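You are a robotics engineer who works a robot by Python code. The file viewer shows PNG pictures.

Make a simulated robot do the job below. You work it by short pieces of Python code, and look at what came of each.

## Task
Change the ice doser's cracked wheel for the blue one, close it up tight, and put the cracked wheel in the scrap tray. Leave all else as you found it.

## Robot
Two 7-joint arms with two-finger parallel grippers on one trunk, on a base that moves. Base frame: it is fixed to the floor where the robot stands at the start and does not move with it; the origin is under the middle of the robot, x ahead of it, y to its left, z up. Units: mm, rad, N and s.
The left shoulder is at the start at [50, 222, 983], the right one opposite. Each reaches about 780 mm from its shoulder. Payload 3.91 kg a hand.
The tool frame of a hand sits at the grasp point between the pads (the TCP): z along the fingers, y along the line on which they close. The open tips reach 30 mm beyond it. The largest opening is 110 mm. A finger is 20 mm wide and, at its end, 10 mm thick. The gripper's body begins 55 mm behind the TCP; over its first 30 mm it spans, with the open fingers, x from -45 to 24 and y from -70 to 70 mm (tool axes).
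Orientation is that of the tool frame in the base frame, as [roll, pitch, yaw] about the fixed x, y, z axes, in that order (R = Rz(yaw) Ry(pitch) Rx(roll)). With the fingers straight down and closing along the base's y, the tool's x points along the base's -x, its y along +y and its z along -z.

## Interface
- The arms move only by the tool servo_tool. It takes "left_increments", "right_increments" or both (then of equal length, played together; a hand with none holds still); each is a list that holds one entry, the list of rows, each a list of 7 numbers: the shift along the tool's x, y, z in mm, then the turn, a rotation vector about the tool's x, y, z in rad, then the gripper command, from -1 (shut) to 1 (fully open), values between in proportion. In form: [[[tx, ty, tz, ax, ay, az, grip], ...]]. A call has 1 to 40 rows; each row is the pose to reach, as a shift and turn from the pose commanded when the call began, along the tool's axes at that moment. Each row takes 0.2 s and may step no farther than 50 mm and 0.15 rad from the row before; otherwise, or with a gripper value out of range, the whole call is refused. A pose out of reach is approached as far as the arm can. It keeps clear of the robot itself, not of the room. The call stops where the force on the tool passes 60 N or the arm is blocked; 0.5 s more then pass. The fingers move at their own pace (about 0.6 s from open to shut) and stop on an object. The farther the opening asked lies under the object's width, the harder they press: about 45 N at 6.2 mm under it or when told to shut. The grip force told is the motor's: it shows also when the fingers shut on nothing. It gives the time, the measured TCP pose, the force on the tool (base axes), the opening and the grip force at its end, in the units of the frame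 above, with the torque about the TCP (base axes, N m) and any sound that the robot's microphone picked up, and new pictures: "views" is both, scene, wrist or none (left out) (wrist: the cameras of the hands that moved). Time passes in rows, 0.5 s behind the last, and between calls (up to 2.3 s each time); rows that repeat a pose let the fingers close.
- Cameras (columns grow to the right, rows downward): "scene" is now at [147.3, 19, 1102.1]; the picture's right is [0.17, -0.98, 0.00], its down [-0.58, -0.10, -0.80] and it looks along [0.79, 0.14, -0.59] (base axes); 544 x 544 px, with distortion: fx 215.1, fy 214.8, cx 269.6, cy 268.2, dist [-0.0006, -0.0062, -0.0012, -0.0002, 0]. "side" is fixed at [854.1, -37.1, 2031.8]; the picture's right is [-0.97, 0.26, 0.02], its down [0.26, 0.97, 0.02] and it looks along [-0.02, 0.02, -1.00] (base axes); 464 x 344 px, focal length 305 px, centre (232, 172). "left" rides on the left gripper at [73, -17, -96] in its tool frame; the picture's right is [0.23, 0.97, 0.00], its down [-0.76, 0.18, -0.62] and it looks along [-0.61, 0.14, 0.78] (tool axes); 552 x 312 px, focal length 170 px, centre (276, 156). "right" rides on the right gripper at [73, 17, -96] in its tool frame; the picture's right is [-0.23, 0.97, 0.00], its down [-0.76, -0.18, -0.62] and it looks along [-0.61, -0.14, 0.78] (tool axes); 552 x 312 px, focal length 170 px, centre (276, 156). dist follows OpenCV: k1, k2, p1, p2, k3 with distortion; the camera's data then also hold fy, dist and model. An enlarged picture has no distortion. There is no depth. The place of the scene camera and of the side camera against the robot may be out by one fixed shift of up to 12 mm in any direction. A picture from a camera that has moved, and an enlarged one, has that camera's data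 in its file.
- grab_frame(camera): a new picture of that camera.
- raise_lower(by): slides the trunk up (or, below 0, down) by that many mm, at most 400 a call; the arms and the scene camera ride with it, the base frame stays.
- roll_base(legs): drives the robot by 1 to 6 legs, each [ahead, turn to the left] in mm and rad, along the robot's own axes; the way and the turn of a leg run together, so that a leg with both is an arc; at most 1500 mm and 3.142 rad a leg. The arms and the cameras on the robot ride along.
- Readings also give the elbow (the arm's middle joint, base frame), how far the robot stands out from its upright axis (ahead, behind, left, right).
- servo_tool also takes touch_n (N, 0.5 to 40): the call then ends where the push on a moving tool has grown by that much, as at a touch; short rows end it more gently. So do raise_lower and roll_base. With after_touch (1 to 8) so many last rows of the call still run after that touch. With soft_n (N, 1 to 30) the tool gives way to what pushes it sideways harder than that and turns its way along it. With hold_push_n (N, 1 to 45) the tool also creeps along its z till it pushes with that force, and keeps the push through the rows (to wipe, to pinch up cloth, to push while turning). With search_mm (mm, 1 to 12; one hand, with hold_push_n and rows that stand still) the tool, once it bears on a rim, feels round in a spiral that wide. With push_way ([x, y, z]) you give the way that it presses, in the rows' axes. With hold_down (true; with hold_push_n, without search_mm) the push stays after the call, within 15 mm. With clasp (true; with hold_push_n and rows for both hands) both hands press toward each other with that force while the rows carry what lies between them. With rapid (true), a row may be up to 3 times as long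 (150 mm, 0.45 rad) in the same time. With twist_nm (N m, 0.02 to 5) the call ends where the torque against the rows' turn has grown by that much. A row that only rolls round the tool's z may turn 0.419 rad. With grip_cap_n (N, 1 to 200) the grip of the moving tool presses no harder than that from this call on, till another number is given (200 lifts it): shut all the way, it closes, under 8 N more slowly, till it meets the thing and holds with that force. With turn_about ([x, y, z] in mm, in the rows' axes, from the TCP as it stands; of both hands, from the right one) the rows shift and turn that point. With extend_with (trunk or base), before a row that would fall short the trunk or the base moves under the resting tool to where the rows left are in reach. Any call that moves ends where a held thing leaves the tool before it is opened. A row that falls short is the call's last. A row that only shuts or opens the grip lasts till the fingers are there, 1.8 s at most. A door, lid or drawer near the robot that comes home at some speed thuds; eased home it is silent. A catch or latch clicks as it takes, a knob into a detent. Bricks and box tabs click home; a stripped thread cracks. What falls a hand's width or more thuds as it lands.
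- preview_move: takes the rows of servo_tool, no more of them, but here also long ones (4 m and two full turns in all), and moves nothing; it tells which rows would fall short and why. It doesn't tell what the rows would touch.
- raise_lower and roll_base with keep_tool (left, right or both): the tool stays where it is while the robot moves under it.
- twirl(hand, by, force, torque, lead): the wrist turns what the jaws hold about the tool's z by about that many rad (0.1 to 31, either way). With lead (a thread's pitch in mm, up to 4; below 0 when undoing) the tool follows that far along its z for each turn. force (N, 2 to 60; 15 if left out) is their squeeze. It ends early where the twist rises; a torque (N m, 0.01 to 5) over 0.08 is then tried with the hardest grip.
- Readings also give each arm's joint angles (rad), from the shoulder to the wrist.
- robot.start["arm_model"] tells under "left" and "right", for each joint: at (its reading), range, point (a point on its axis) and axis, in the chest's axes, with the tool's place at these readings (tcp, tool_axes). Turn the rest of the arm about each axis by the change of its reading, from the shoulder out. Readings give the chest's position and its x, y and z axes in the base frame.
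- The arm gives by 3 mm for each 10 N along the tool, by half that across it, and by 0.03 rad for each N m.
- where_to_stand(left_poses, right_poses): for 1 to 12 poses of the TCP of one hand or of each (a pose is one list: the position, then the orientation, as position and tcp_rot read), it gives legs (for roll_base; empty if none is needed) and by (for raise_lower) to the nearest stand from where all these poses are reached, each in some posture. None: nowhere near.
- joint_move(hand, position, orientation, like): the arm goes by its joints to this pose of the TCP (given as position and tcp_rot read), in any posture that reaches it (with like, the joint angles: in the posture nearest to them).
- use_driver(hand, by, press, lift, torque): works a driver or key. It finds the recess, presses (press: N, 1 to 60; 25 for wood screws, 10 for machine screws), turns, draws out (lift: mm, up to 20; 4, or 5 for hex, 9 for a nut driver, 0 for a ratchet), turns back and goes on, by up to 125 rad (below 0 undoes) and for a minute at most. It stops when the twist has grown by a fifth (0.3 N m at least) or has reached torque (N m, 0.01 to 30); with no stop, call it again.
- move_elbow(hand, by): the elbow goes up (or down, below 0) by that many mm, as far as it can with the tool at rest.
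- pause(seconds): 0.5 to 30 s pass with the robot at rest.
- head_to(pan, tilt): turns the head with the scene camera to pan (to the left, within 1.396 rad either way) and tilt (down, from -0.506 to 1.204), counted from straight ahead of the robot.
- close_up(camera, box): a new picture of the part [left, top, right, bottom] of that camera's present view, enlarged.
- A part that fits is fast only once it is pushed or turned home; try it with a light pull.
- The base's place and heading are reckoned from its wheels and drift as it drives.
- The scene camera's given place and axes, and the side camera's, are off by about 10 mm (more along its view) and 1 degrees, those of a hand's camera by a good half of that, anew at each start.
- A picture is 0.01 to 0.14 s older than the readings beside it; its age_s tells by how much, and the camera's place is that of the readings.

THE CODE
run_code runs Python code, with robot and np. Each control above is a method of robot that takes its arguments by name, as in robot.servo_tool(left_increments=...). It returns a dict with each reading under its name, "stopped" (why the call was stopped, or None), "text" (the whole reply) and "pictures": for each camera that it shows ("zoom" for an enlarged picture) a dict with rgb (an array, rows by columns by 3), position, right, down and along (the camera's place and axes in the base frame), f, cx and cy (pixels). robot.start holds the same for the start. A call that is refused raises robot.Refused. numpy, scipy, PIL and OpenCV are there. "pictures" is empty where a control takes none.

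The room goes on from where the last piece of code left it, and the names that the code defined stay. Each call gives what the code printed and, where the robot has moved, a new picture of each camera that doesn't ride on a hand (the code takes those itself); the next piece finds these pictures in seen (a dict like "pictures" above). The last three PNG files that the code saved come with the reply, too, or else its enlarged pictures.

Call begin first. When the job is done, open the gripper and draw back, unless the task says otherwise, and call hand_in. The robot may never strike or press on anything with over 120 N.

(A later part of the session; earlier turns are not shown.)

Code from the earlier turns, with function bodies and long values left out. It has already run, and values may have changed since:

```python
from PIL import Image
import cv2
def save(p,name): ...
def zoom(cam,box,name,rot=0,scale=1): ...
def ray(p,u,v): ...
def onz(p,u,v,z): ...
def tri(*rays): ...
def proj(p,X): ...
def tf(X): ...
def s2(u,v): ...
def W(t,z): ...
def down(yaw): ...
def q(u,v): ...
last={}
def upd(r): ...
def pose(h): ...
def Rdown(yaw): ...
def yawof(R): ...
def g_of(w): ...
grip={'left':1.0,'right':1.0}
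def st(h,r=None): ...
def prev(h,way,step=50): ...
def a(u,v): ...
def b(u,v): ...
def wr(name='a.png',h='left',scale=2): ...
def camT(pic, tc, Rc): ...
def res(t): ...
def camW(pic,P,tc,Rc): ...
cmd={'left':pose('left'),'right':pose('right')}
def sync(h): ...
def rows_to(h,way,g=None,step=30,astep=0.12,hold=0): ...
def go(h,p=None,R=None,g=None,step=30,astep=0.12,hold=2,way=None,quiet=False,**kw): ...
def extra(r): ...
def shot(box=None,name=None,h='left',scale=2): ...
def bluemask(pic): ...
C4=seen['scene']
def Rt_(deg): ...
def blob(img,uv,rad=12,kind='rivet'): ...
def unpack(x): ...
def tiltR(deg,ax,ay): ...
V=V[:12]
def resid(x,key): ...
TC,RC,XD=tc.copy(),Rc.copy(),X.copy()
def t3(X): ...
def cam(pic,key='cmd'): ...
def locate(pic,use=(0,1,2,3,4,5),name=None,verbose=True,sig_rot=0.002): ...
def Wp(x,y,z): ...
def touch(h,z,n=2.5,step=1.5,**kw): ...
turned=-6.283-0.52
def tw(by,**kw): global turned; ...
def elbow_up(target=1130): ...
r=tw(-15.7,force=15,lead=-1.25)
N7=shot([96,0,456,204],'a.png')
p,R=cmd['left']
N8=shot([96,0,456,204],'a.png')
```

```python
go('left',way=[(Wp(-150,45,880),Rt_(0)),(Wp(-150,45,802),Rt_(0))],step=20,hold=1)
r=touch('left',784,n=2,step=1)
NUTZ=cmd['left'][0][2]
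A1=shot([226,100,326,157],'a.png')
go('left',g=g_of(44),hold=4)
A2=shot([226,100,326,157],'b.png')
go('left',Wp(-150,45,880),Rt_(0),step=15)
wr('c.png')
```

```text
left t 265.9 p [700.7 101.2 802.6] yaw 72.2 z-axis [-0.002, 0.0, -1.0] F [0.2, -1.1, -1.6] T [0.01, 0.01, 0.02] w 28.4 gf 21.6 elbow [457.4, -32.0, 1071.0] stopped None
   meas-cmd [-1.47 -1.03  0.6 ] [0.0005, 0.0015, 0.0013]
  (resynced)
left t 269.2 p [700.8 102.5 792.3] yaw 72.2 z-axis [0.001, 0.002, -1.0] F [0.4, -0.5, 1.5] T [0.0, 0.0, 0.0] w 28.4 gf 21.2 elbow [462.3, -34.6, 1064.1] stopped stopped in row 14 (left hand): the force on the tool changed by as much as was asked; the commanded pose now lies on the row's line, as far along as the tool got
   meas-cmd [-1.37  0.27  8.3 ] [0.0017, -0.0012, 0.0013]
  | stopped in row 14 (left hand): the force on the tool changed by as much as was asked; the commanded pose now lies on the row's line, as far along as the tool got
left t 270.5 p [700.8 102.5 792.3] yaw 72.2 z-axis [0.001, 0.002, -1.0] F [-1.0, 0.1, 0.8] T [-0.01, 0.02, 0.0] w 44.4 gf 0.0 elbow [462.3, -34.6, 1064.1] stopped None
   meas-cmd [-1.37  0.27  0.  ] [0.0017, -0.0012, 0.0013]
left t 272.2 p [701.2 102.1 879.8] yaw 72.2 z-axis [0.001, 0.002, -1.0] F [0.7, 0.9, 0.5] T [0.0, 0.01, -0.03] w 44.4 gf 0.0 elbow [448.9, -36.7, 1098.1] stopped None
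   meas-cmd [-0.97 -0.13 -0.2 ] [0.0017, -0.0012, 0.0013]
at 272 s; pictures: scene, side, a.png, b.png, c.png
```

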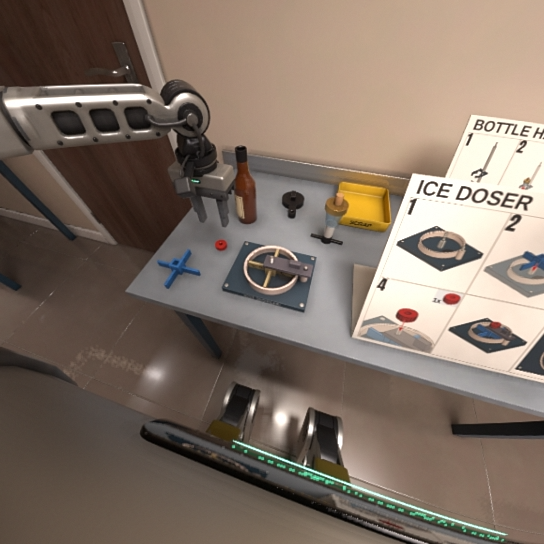

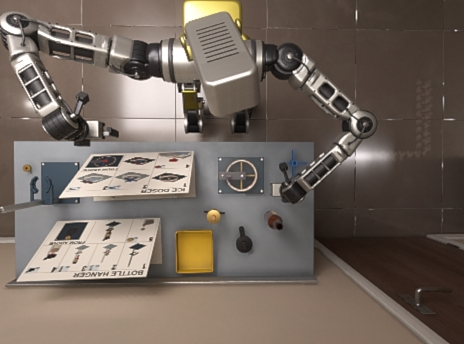

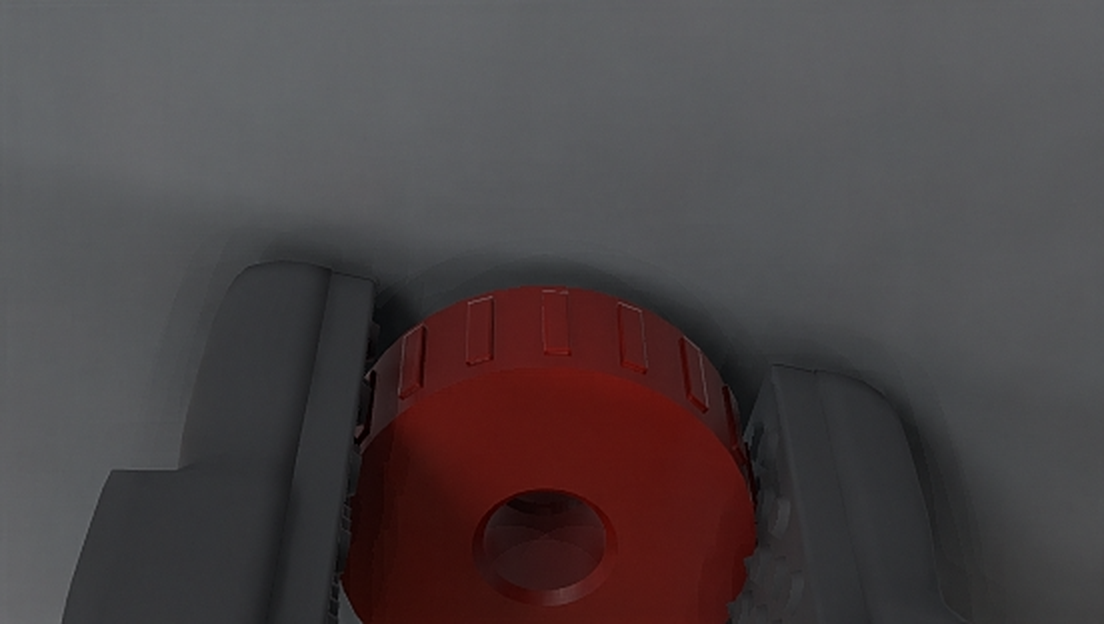

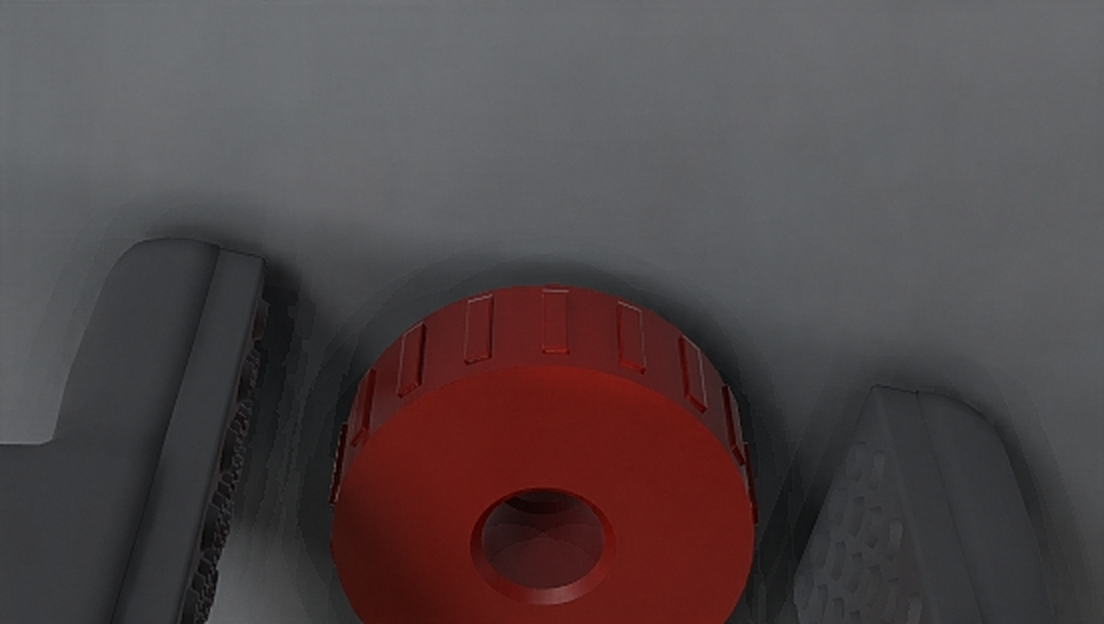

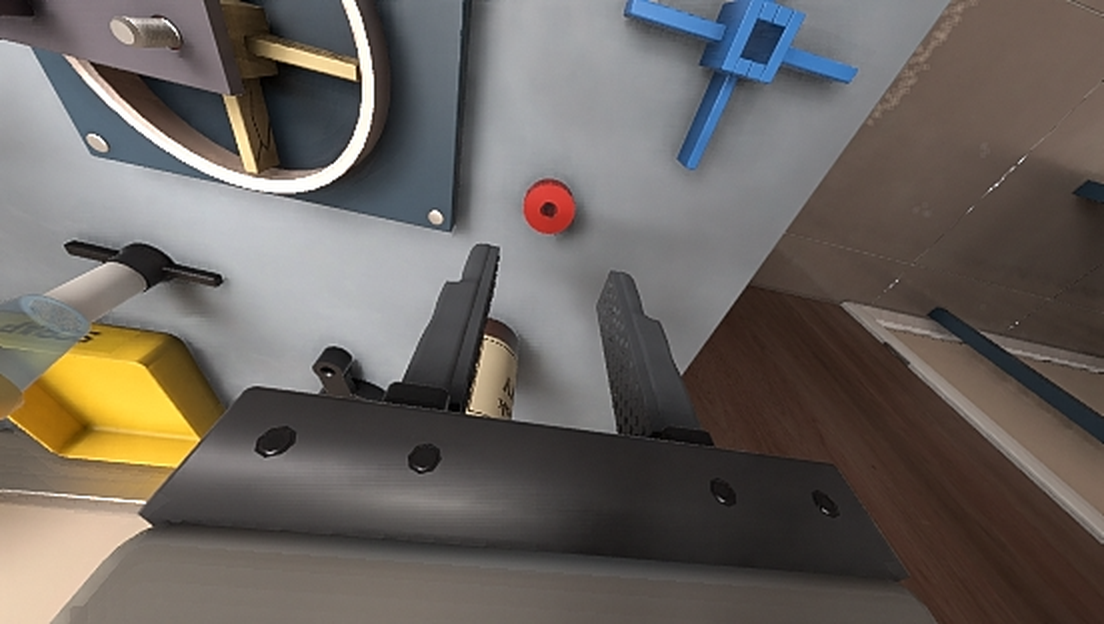

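```python
C6=seen['scene']
print('card foot',t3(onz(cam(N8),130/2,402/2,762)))
v=V[12];print('card foot',t3(onz(cam(v),149,177,762)))
print('card top', [t3(x) for x in [tri(ray(C6,412,174),ray(C4,301,181))[0]]], tri(ray(C6,412,174),ray(C4,301,181))[1])
print('card bl',t3(onz(C6,352,336,762)),'stud by scene',t3(onz(C6,270,255,829)))
print('yel',t3(onz(cam(N8),297/2,525/2,765)))
go('left',way=[(Wp(-40,0,900),Rt_(45)),(Wp(30,0,895),Rt_(90))],g=g_of(30),step=20,astep=0.1,hold=3); print(last['left_joint angles'])
B1=shot([96,0,456,204],'a.png'); e=locate(B1)
wr('b.png')
```

```text
card foot [188.65  88.79 762.  ]
card foot [188.68  88.3  762.  ]
card top [array([ 182.54,   42.51, 1029.06])] [2.104826168355423, 2.1048261683549345]
card bl [195.99 -96.26 762.  ] stud by scene [ -8.75   4.69 829.  ]
yel [112.87 153.22 765.  ]
left t 276.1 p [859.2   4.5 893.9] yaw 162.3 z-axis [-0.002, -0.002, -1.0] F [-0.9, -0.3, -0.4] T [0.04, -0.01, 0.0] w 30.2 gf 0.1 elbow [570.7, 6.7, 1095.0] stopped None
   meas-cmd [-0.51  0.28 -1.1 ] [-0.0022, 0.0017, 0.0025]
[1.541, 0.511, -1.606, 1.847, -1.606, 1.531, -0.23]
located ['FR', 'BL', 'BR', 'pin'] true-cmd (doser axes) [-0.25  0.7  -0.57] rot mrad [-0.61 -0.55  2.63] res [ 0.1 -0.1  0.9 -0.2 -0.2  0.  -0.5  0.2] TCP [ 29.75   0.7  894.43]
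at 276 s; pictures: scene, side, a.png, b.png
```

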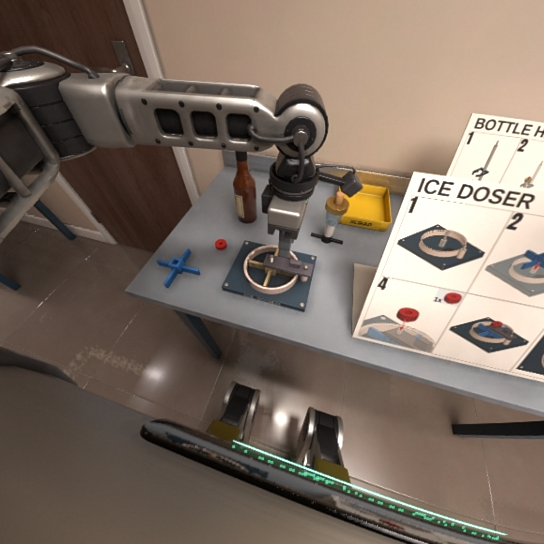

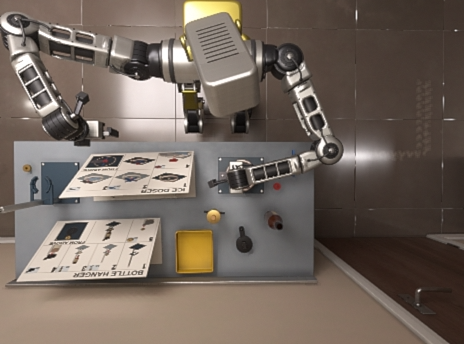

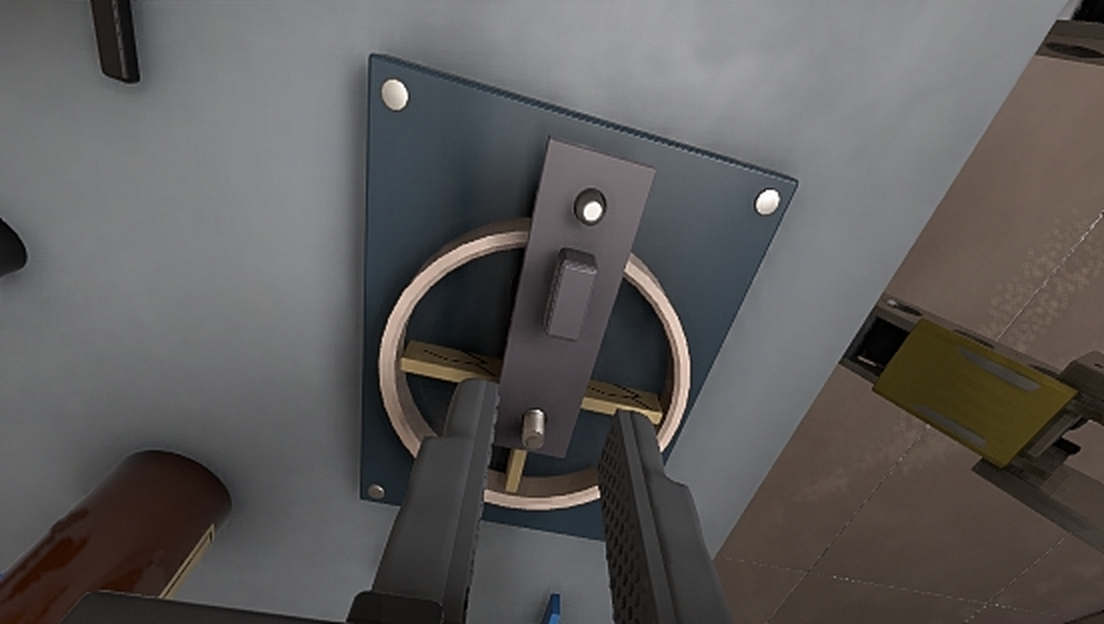

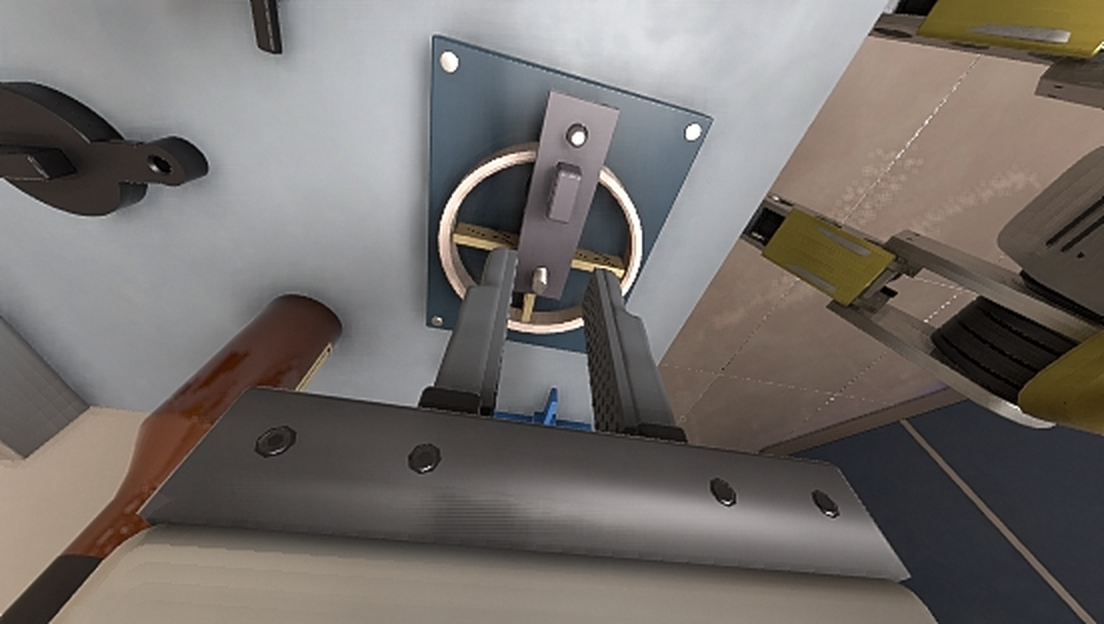

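```python
go('left',way=[(Wp(52.5,-0.5,880),Rt_(90)),(Wp(52.5,-0.5,851),Rt_(90))],g=g_of(28),step=12,hold=3)
B2=shot([96,0,456,204],'a.png'); e=locate(B2,use=(0,1,2,3,5))
r=touch('left',838,n=2,step=1)
p,R=cmd['left']
go('left',p+[0,0,0.8],R,step=1,hold=1)
go('left',g=-1,hold=5,grip_cap_n=30)
B3=shot([96,0,456,204],'b.png'); e=locate(B3,use=(0,1,2,3,5))
B3z=shot([216,70,336,138],'c.png')
```

```text
left t 278.0 p [881.   -4.2 851.5] yaw 162.3 z-axis [0.0, -0.003, -1.0] F [0.0, -0.2, 0.0] T [0.01, 0.02, -0.02] w 28.2 gf 0.1 elbow [595.3, 9.7, 1081.3] stopped None
   meas-cmd [ 0.03 -1.05  0.5 ] [-0.0028, -0.0002, 0.0025]
located ['FR', 'BL', 'BR', 'pin'] true-cmd (doser axes) [ 1.1   0.51 -0.31] rot mrad [-1.43 -1.83  0.69] res [ 0.4 -0.1  0.3 -0.8 -0.3  0.1 -0.4  0.4] TCP [ 53.6    0.01 850.69]
  (resynced)
left t 279.9 p [881.5  -2.9 844.6] yaw 162.3 z-axis [0.0, -0.003, -1.0] F [-0.3, -0.2, 0.0] T [0.0, 0.02, 0.02] w 28.2 gf 1.1 elbow [597.6, 9.4, 1077.1] stopped stopped in row 7 (left hand): the force on the tool changed by as much as was asked; the commanded pose now lies on the row's line, as far along as the tool got
   meas-cmd [0.53 0.25 6.6 ] [-0.0028, -0.0002, 0.0025]
  | stopped in row 7 (left hand): the force on the tool changed by as much as was asked; the commanded pose now lies on the row's line, as far along as the tool got
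left t 280.4 p [879.8  -3.1 845.7] yaw 162.3 z-axis [0.0, -0.003, -1.0] F [-0.2, 0.3, -0.2] T [0.02, -0.01, 0.03] w 28.2 gf 0.0 elbow [595.4, 8.8, 1074.1] stopped None
   meas-cmd [-1.17  0.05  0.3 ] [-0.0028, -0.0002, 0.0025]
left t 282.4 p [879.8  -3.1 845.8] yaw 162.3 z-axis [0.0, -0.003, -1.0] F [-0.2, 0.5, 0.1] T [-0.02, 0.0, 0.01] w 10.9 gf 26.7 elbow [595.4, 8.8, 1074.1] stopped None
   meas-cmd [-1.17  0.05  0.4 ] [-0.0028, -0.0002, 0.0025]
located ['FR', 'BL', 'BR', 'pin'] true-cmd (doser axes) [-0.32  0.48  0.32] rot mrad [-1.43 -1.68  0.75] res [ 0.4 -0.   0.4 -0.5 -0.3  0.  -0.5  0.5] TCP [ 52.18  -0.02 845.72]
at 282 s; pictures: scene, side, a.png, b.png, c.png
```

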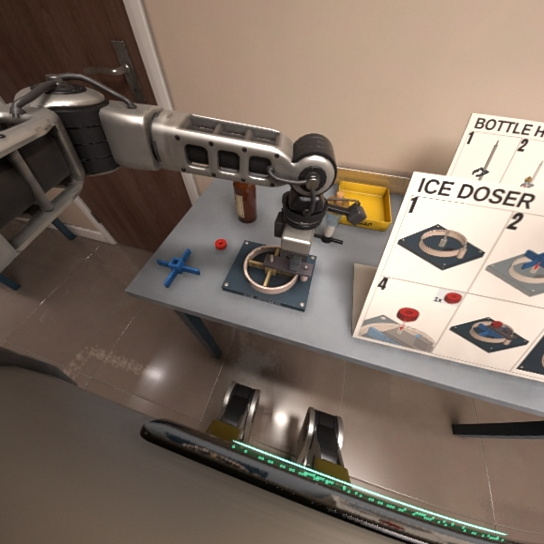

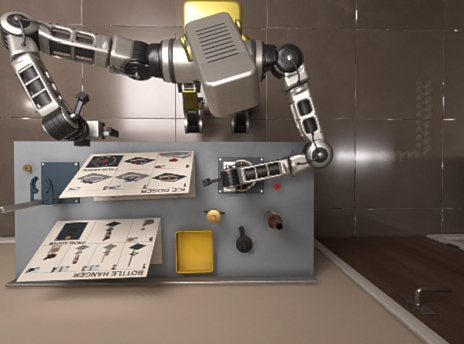

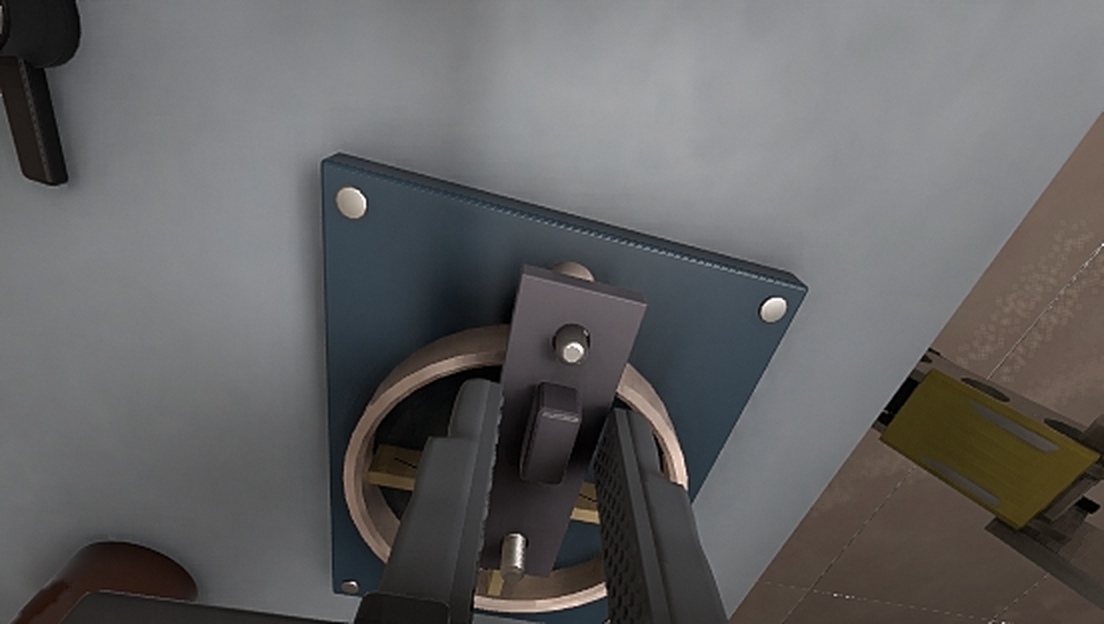

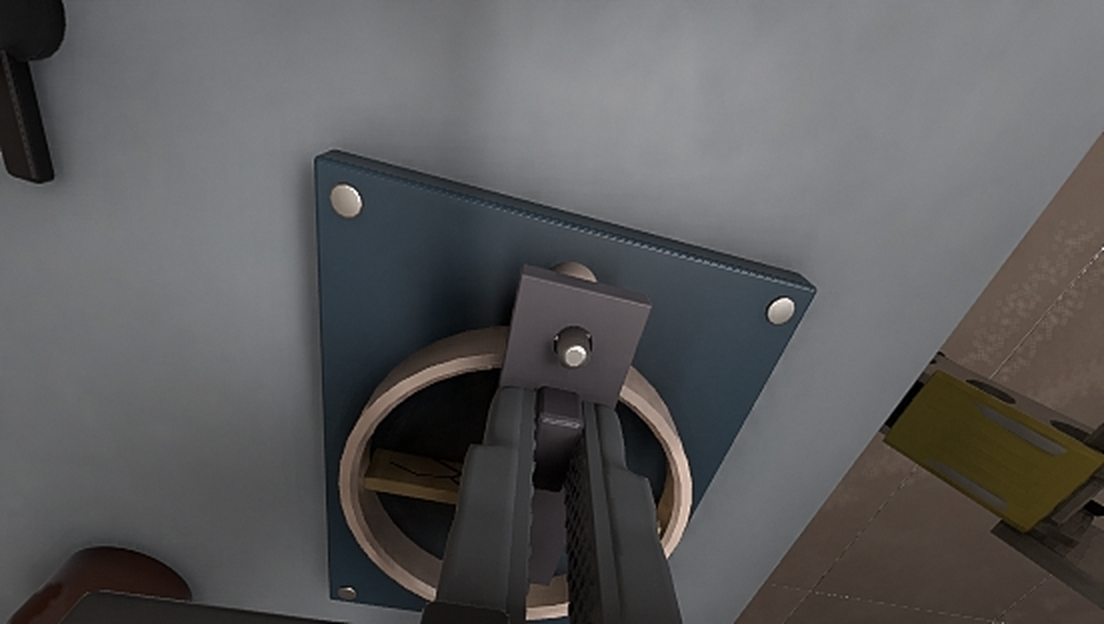

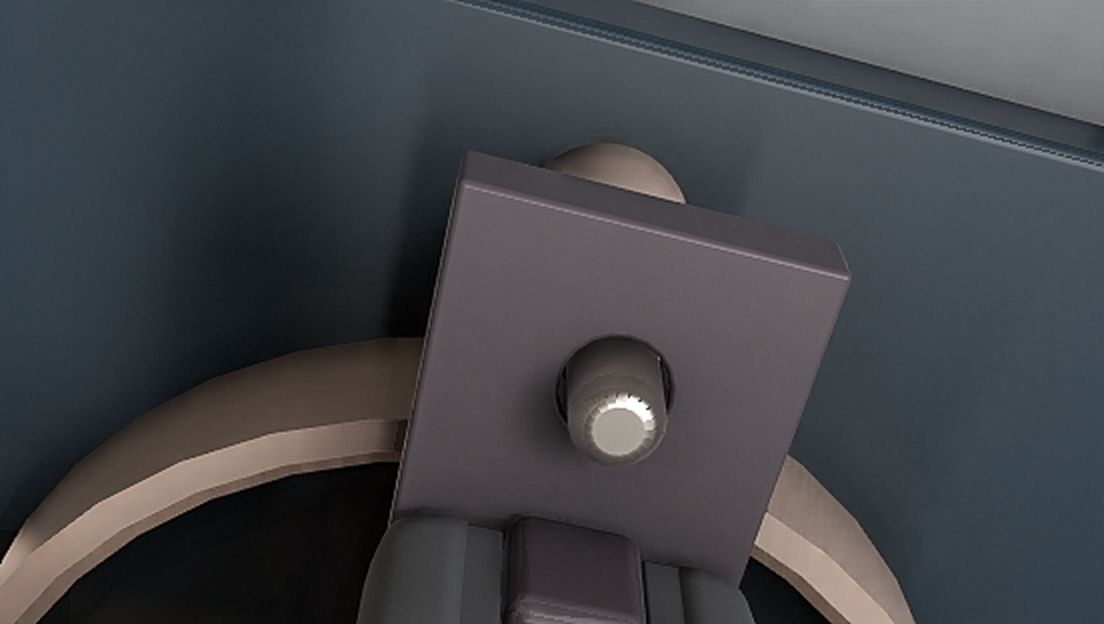

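```python
BR_cmd=cmd['left']; BR_fit=B3['fit']
p,R=cmd['left']
r=go('left',p+[0,0,8],R,step=1.5,hold=1,touch_n=6)
B4z=shot([216,70,336,138],'a.png')
if not r['stopped']:
    r=go('left',p+[0,0,36],R,step=3,hold=2,touch_n=6)
B5z=shot([216,70,336,138],'b.png')
B5=shot([96,0,456,204]); e=locate(B5,use=(0,1,2,3))
zoom('scene',[250,215,330,295],'c.png',0,1.5)
```

```text
left t 284.1 p [879.6  -4.6 852.9] yaw 162.3 z-axis [0.0, -0.003, -1.0] F [-0.4, 0.2, 0.1] T [0.03, 0.01, 0.01] w 10.9 gf 27.0 elbow [591.5, 10.1, 1077.8] stopped None
   meas-cmd [-1.37 -1.45 -0.5 ] [-0.0028, -0.0002, 0.0025]
left t 286.7 p [880.5  -3.2 881.3] yaw 162.3 z-axis [0.0, -0.003, -1.0] F [0.1, -0.6, -0.6] T [-0.01, -0.01, -0.01] w 10.9 gf 26.9 elbow [591.0, 9.0, 1091.6] stopped None
   meas-cmd [-0.47 -0.05 -0.1 ] [-0.0028, -0.0002, 0.0025]
located ['FR', 'BL', 'BR'] true-cmd (doser axes) [-0.06  0.77  0.48] rot mrad [-0.69 -1.06  0.58] res [ 0.6  0.2  0.3 -0.7 -0.8  0.3] TCP [ 52.44   0.27 881.88]
at 287 s; pictures: scene, side, a.png, b.png, c.png
```

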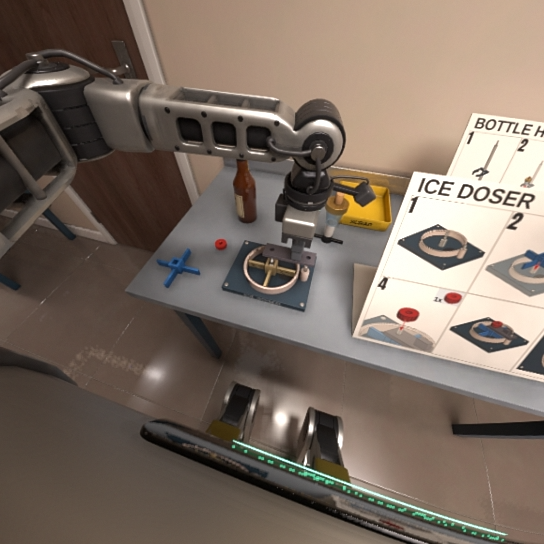

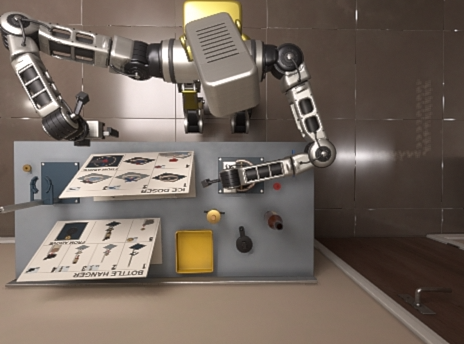

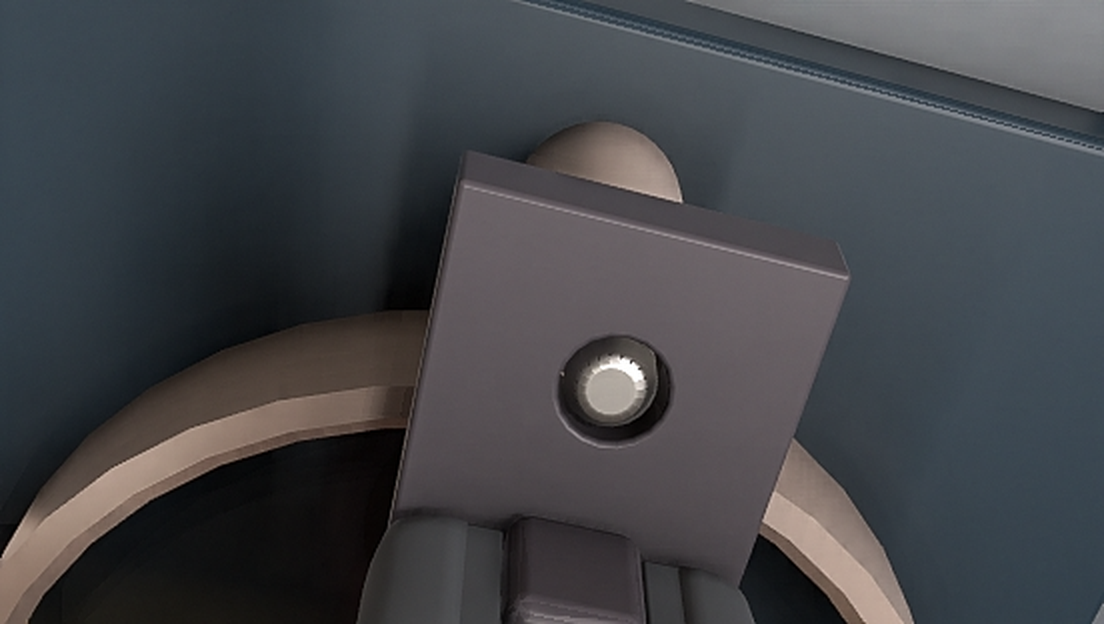

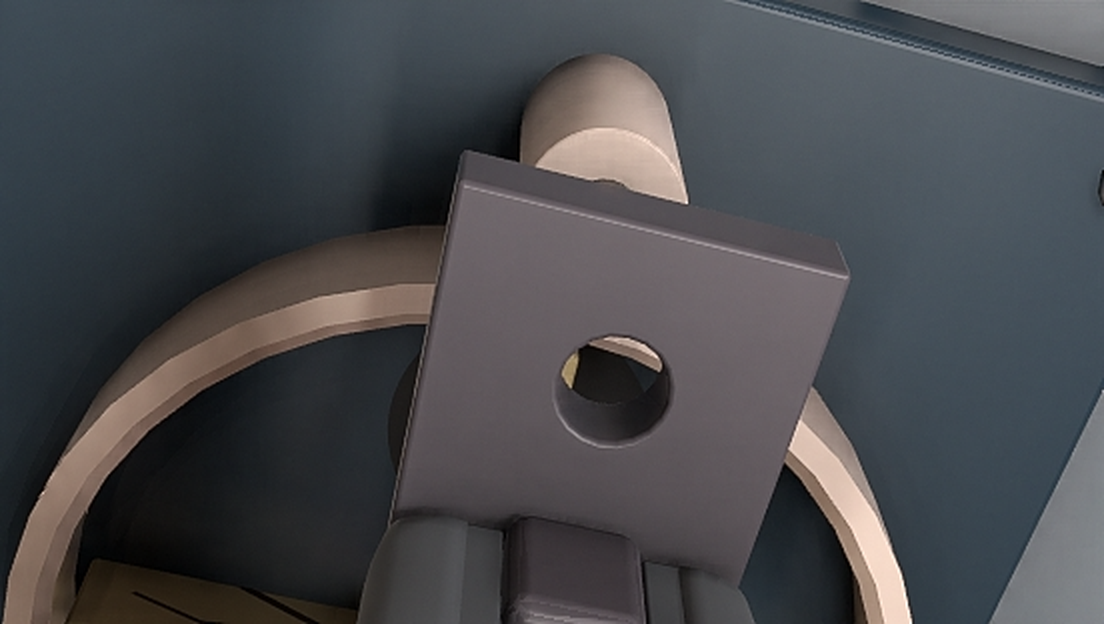

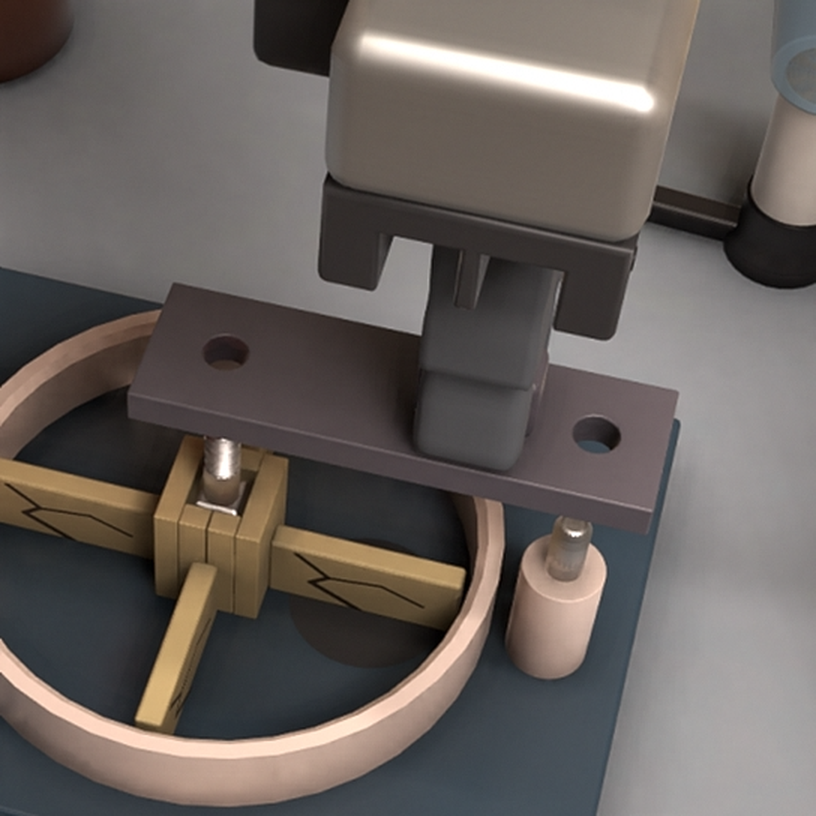

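```python
v=V[14]
for uv in ((100,12),(300,78),(521,149)): print(t3(onz(cam(v),*uv,759.5)))
v=V[15]
for uv in ((150,37),(350,104),(550,170)): print(t3(onz(cam(v),*uv,759.5)))
print(t3(onz(cam(B1),797/2,181/2,775)))
```

```text
[  90.11 -133.24  759.5 ]
[ -67.25 -135.32  759.5 ]
[-307.05 -140.12  759.5 ]
[ 164.86 -122.45  759.5 ]
[  -8.32 -123.07  759.5 ]
[-249.33 -124.86  759.5 ]
[ 94.8  -74.58 775.  ]
at 287 s; pictures: none, as the robot has not moved
```

```python
go('left',way=[(Wp(52.5,-0.5,890),Rt_(90)),(Wp(20,-100,880),Rt_(90))],step=15,hold=3)
B6=shot(None,'a.png')
c=cam(B6); im=np.array(Image.fromarray(B6['rgb']).resize((1104,624)))
for y in (-74,-110,-120,-130,-140):
    a_,b_=proj(c,Wp(-60,y,759.5))*2,proj(c,Wp(130,y,759.5))*2
    cv2.line(im,tuple(map(int,a_)),tuple(map(int,b_)),(0,255,0),1); cv2.putText(im,str(y),tuple(map(int,b_)),0,0.4,(0,255,0))
Image.fromarray(im).save('a.png')
```

```text
left t 289.2 p [819.2 -87.3 879.2] yaw 162.3 z-axis [0.0, -0.003, -1.0] F [-0.3, 0.4, -0.1] T [0.05, 0.01, 0.01] w 10.9 gf 26.4 elbow [546.4, 3.4, 1086.3] stopped None
   meas-cmd [-0.34  0.6  -0.8 ] [-0.0028, -0.0002, 0.0025]
at 289 s; pictures: scene, side, a.png
```

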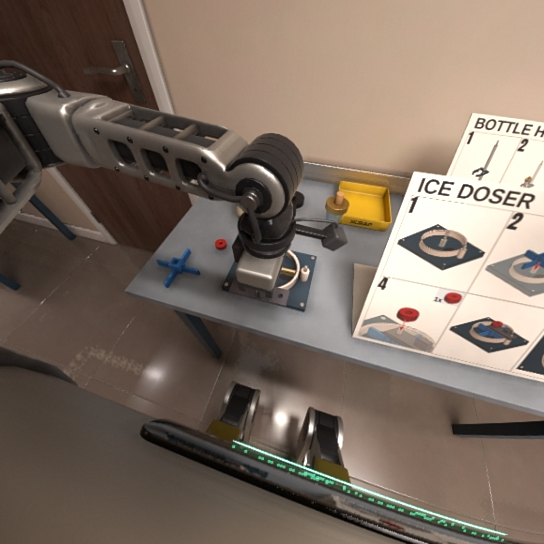

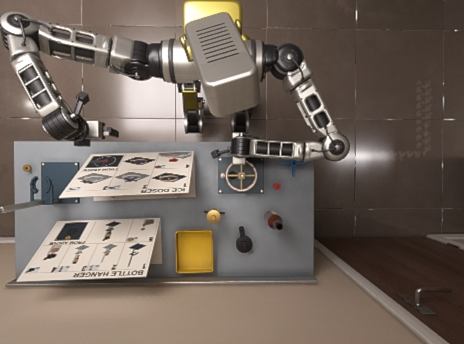

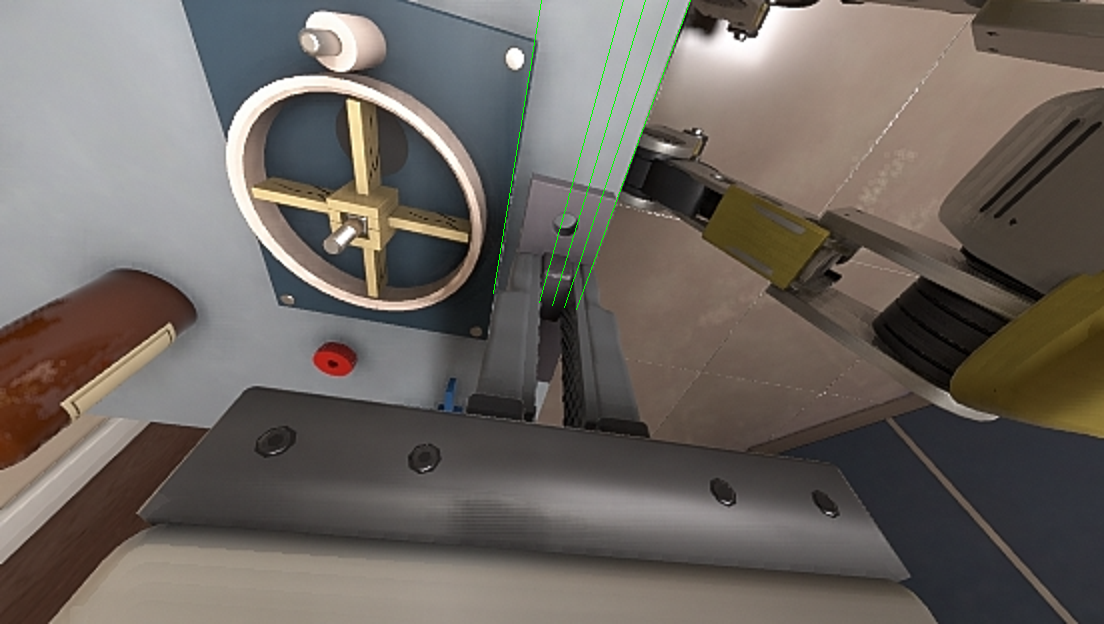

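```python
go('left',way=[(Wp(20,-106,860),Rt_(90)),(Wp(20,-106,807),Rt_(90))],step=15,hold=1)
r=touch('left',792,n=2,step=1)
BRZ=cmd['left'][0][2]
B7z=shot([216,70,336,138],'a.png')
go('left',g=g_of(24),hold=4)
B8z=shot([216,70,336,138],'b.png')
go('left',way=[(Wp(20,-106,830),Rt_(90)),(Wp(20,-106,890),Rt_(90))],step=12)
go('left',Wp(0,10,890),Rt_(0),step=20,astep=0.12,hold=3)
K1=shot([96,0,456,204],'c.png'); e=locate(K1)
```

```text
left t 290.9 p [816.3 -92.7 806.8] yaw 162.3 z-axis [0.0, -0.003, -1.0] F [-0.4, 0.3, -1.2] T [-0.01, 0.01, -0.03] w 10.9 gf 26.8 elbow [547.8, -3.9, 1051.5] stopped None
   meas-cmd [-1.4   0.91 -0.2 ] [-0.0028, -0.0002, 0.0025]
  (resynced)
left t 293.5 p [816.7 -93.5 798.9] yaw 162.3 z-axis [-0.002, -0.002, -1.0] F [-0.6, -0.4, 0.4] T [0.0, 0.02, -0.01] w 10.9 gf 26.7 elbow [553.5, -1.4, 1049.3] stopped stopped in row 10 (left hand): the force on the tool changed by as much as was asked; the commanded pose now lies on the row's line, as far along as the tool got
   meas-cmd [-1.    0.11  6.9 ] [-0.0022, 0.0017, 0.0025]
  | stopped in row 10 (left hand): the force on the tool changed by as much as was asked; the commanded pose now lies on the row's line, as far along as the tool got
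left t 294.6 p [816.7 -93.5 798.8] yaw 162.3 z-axis [-0.002, -0.002, -1.0] F [0.1, 0.0, -1.0] T [0.0, 0.03, 0.0] w 23.9 gf 0.1 elbow [553.5, -1.4, 1049.3] stopped None
   meas-cmd [-1.    0.11 -0.1 ] [-0.0022, 0.0017, 0.0025]
left t 296.8 p [817.5 -94.3 889.8] yaw 162.3 z-axis [-0.001, -0.0, -1.0] F [-0.8, 0.0, 0.1] T [-0.04, 0.03, 0.01] w 23.9 gf 0.1 elbow [545.4, 2.0, 1094.2] stopped None
   meas-cmd [-0.2  -0.69 -0.2 ] [-0.0003, 0.0011, 0.0025]
left t 300.3 p [833.4  21.3 889.5] yaw 72.2 z-axis [-0.002, -0.002, -1.0] F [-0.7, 0.4, -0.3] T [-0.02, -0.05, 0.02] w 23.9 gf 0.2 elbow [547.9, 1.1, 1098.4] stopped None
   meas-cmd [-0.82 -1.64 -0.5 ] [-0.0024, 0.0024, 0.0013]
located ['FL', 'BL', 'BR', 'pin'] true-cmd (doser axes) [-0.28  0.19  0.98] rot mrad [-0.96  0.34  0.45] res [ 0.3  0.1 -0.  -0.4  0.1 -0.2 -0.6  0.8] TCP [ -0.28  10.19 890.98]
at 300 s; pictures: scene, side, a.png, b.png, c.png
```

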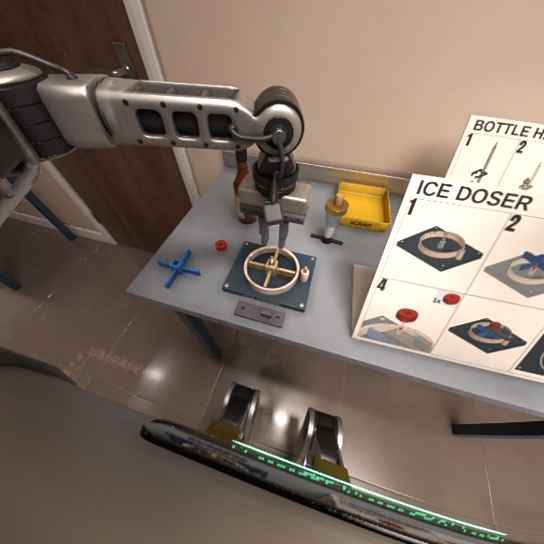

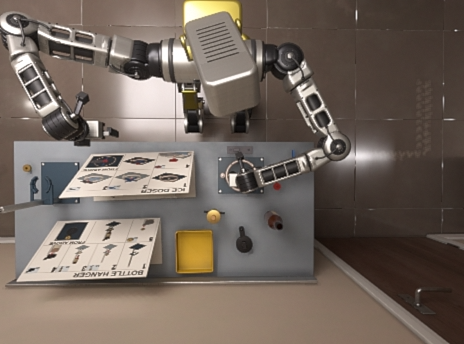

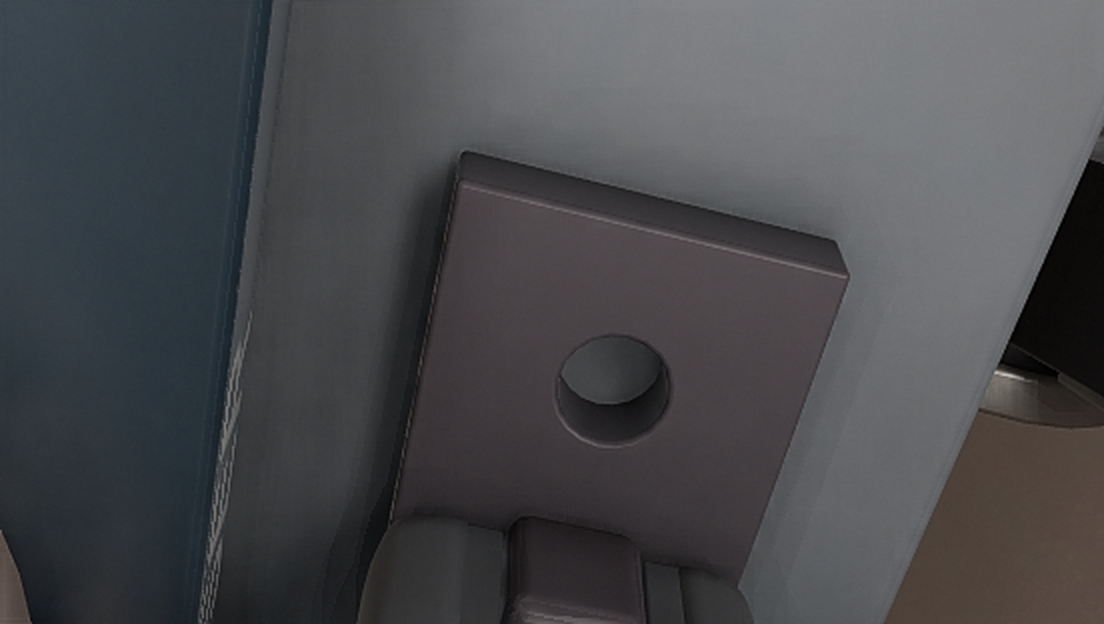

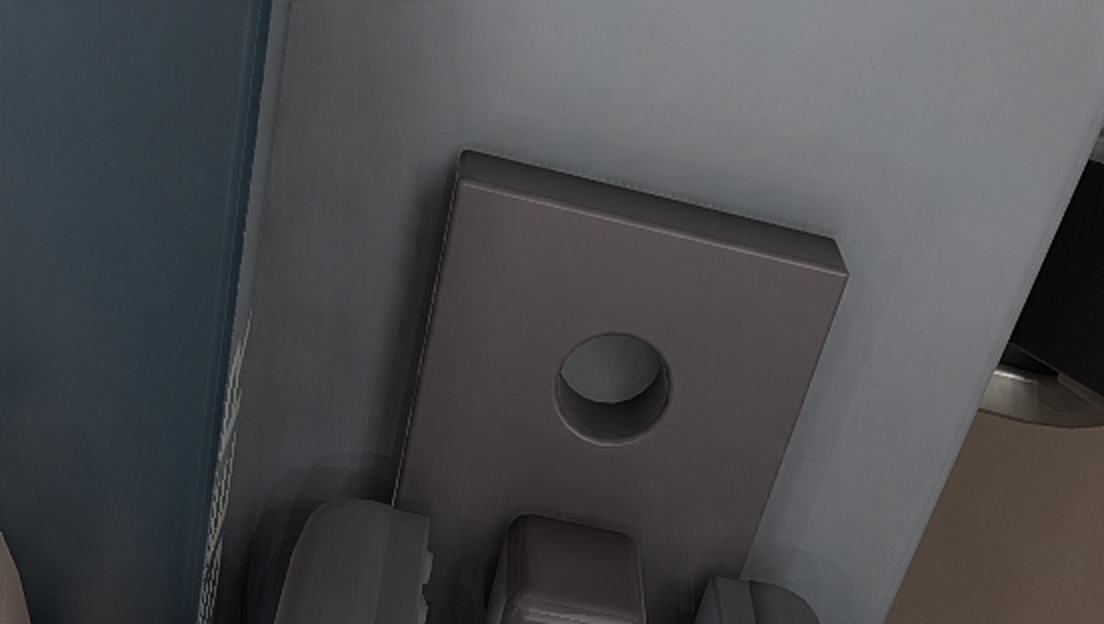

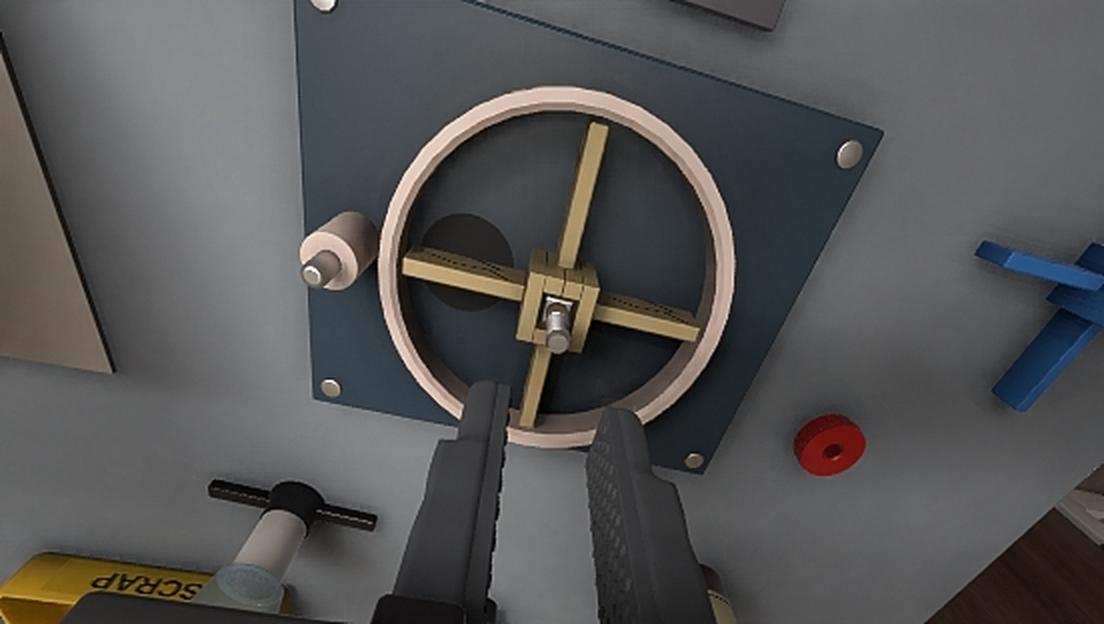

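```python
K1z=shot([236,85,316,130],'a.png')
c=camW(K1z,K1['fit'],TC,RC)
go('left',Wp(0.3,26,850),Rt_(0),g=g_of(22),step=12,hold=3)
K2=shot([96,0,456,204],'b.png'); e=locate(K2,use=(0,1,2,3,5))
K2z=shot([226,75,336,137],'c.png')
```

```text
left t 301.8 p [838.7  40.4 850.5] yaw 72.2 z-axis [-0.002, -0.002, -1.0] F [0.8, 0.1, 0.0] T [0.01, 0.0, -0.01] w 21.9 gf 0.0 elbow [555.0, 3.2, 1083.3] stopped None
   meas-cmd [-0.71  2.33  0.5 ] [-0.0024, 0.0024, 0.0013]
located ['FL', 'BL', 'BR', 'pin'] true-cmd (doser axes) [-0.65  1.36  0.45] rot mrad [-1.67  0.54  1.2 ] res [ 0.2 -0.1 -0.2 -0.3  0.3 -0.4 -0.5  1.2] TCP [ -0.35  27.36 850.45]
at 302 s; pictures: scene, side, a.png, b.png, c.png
```

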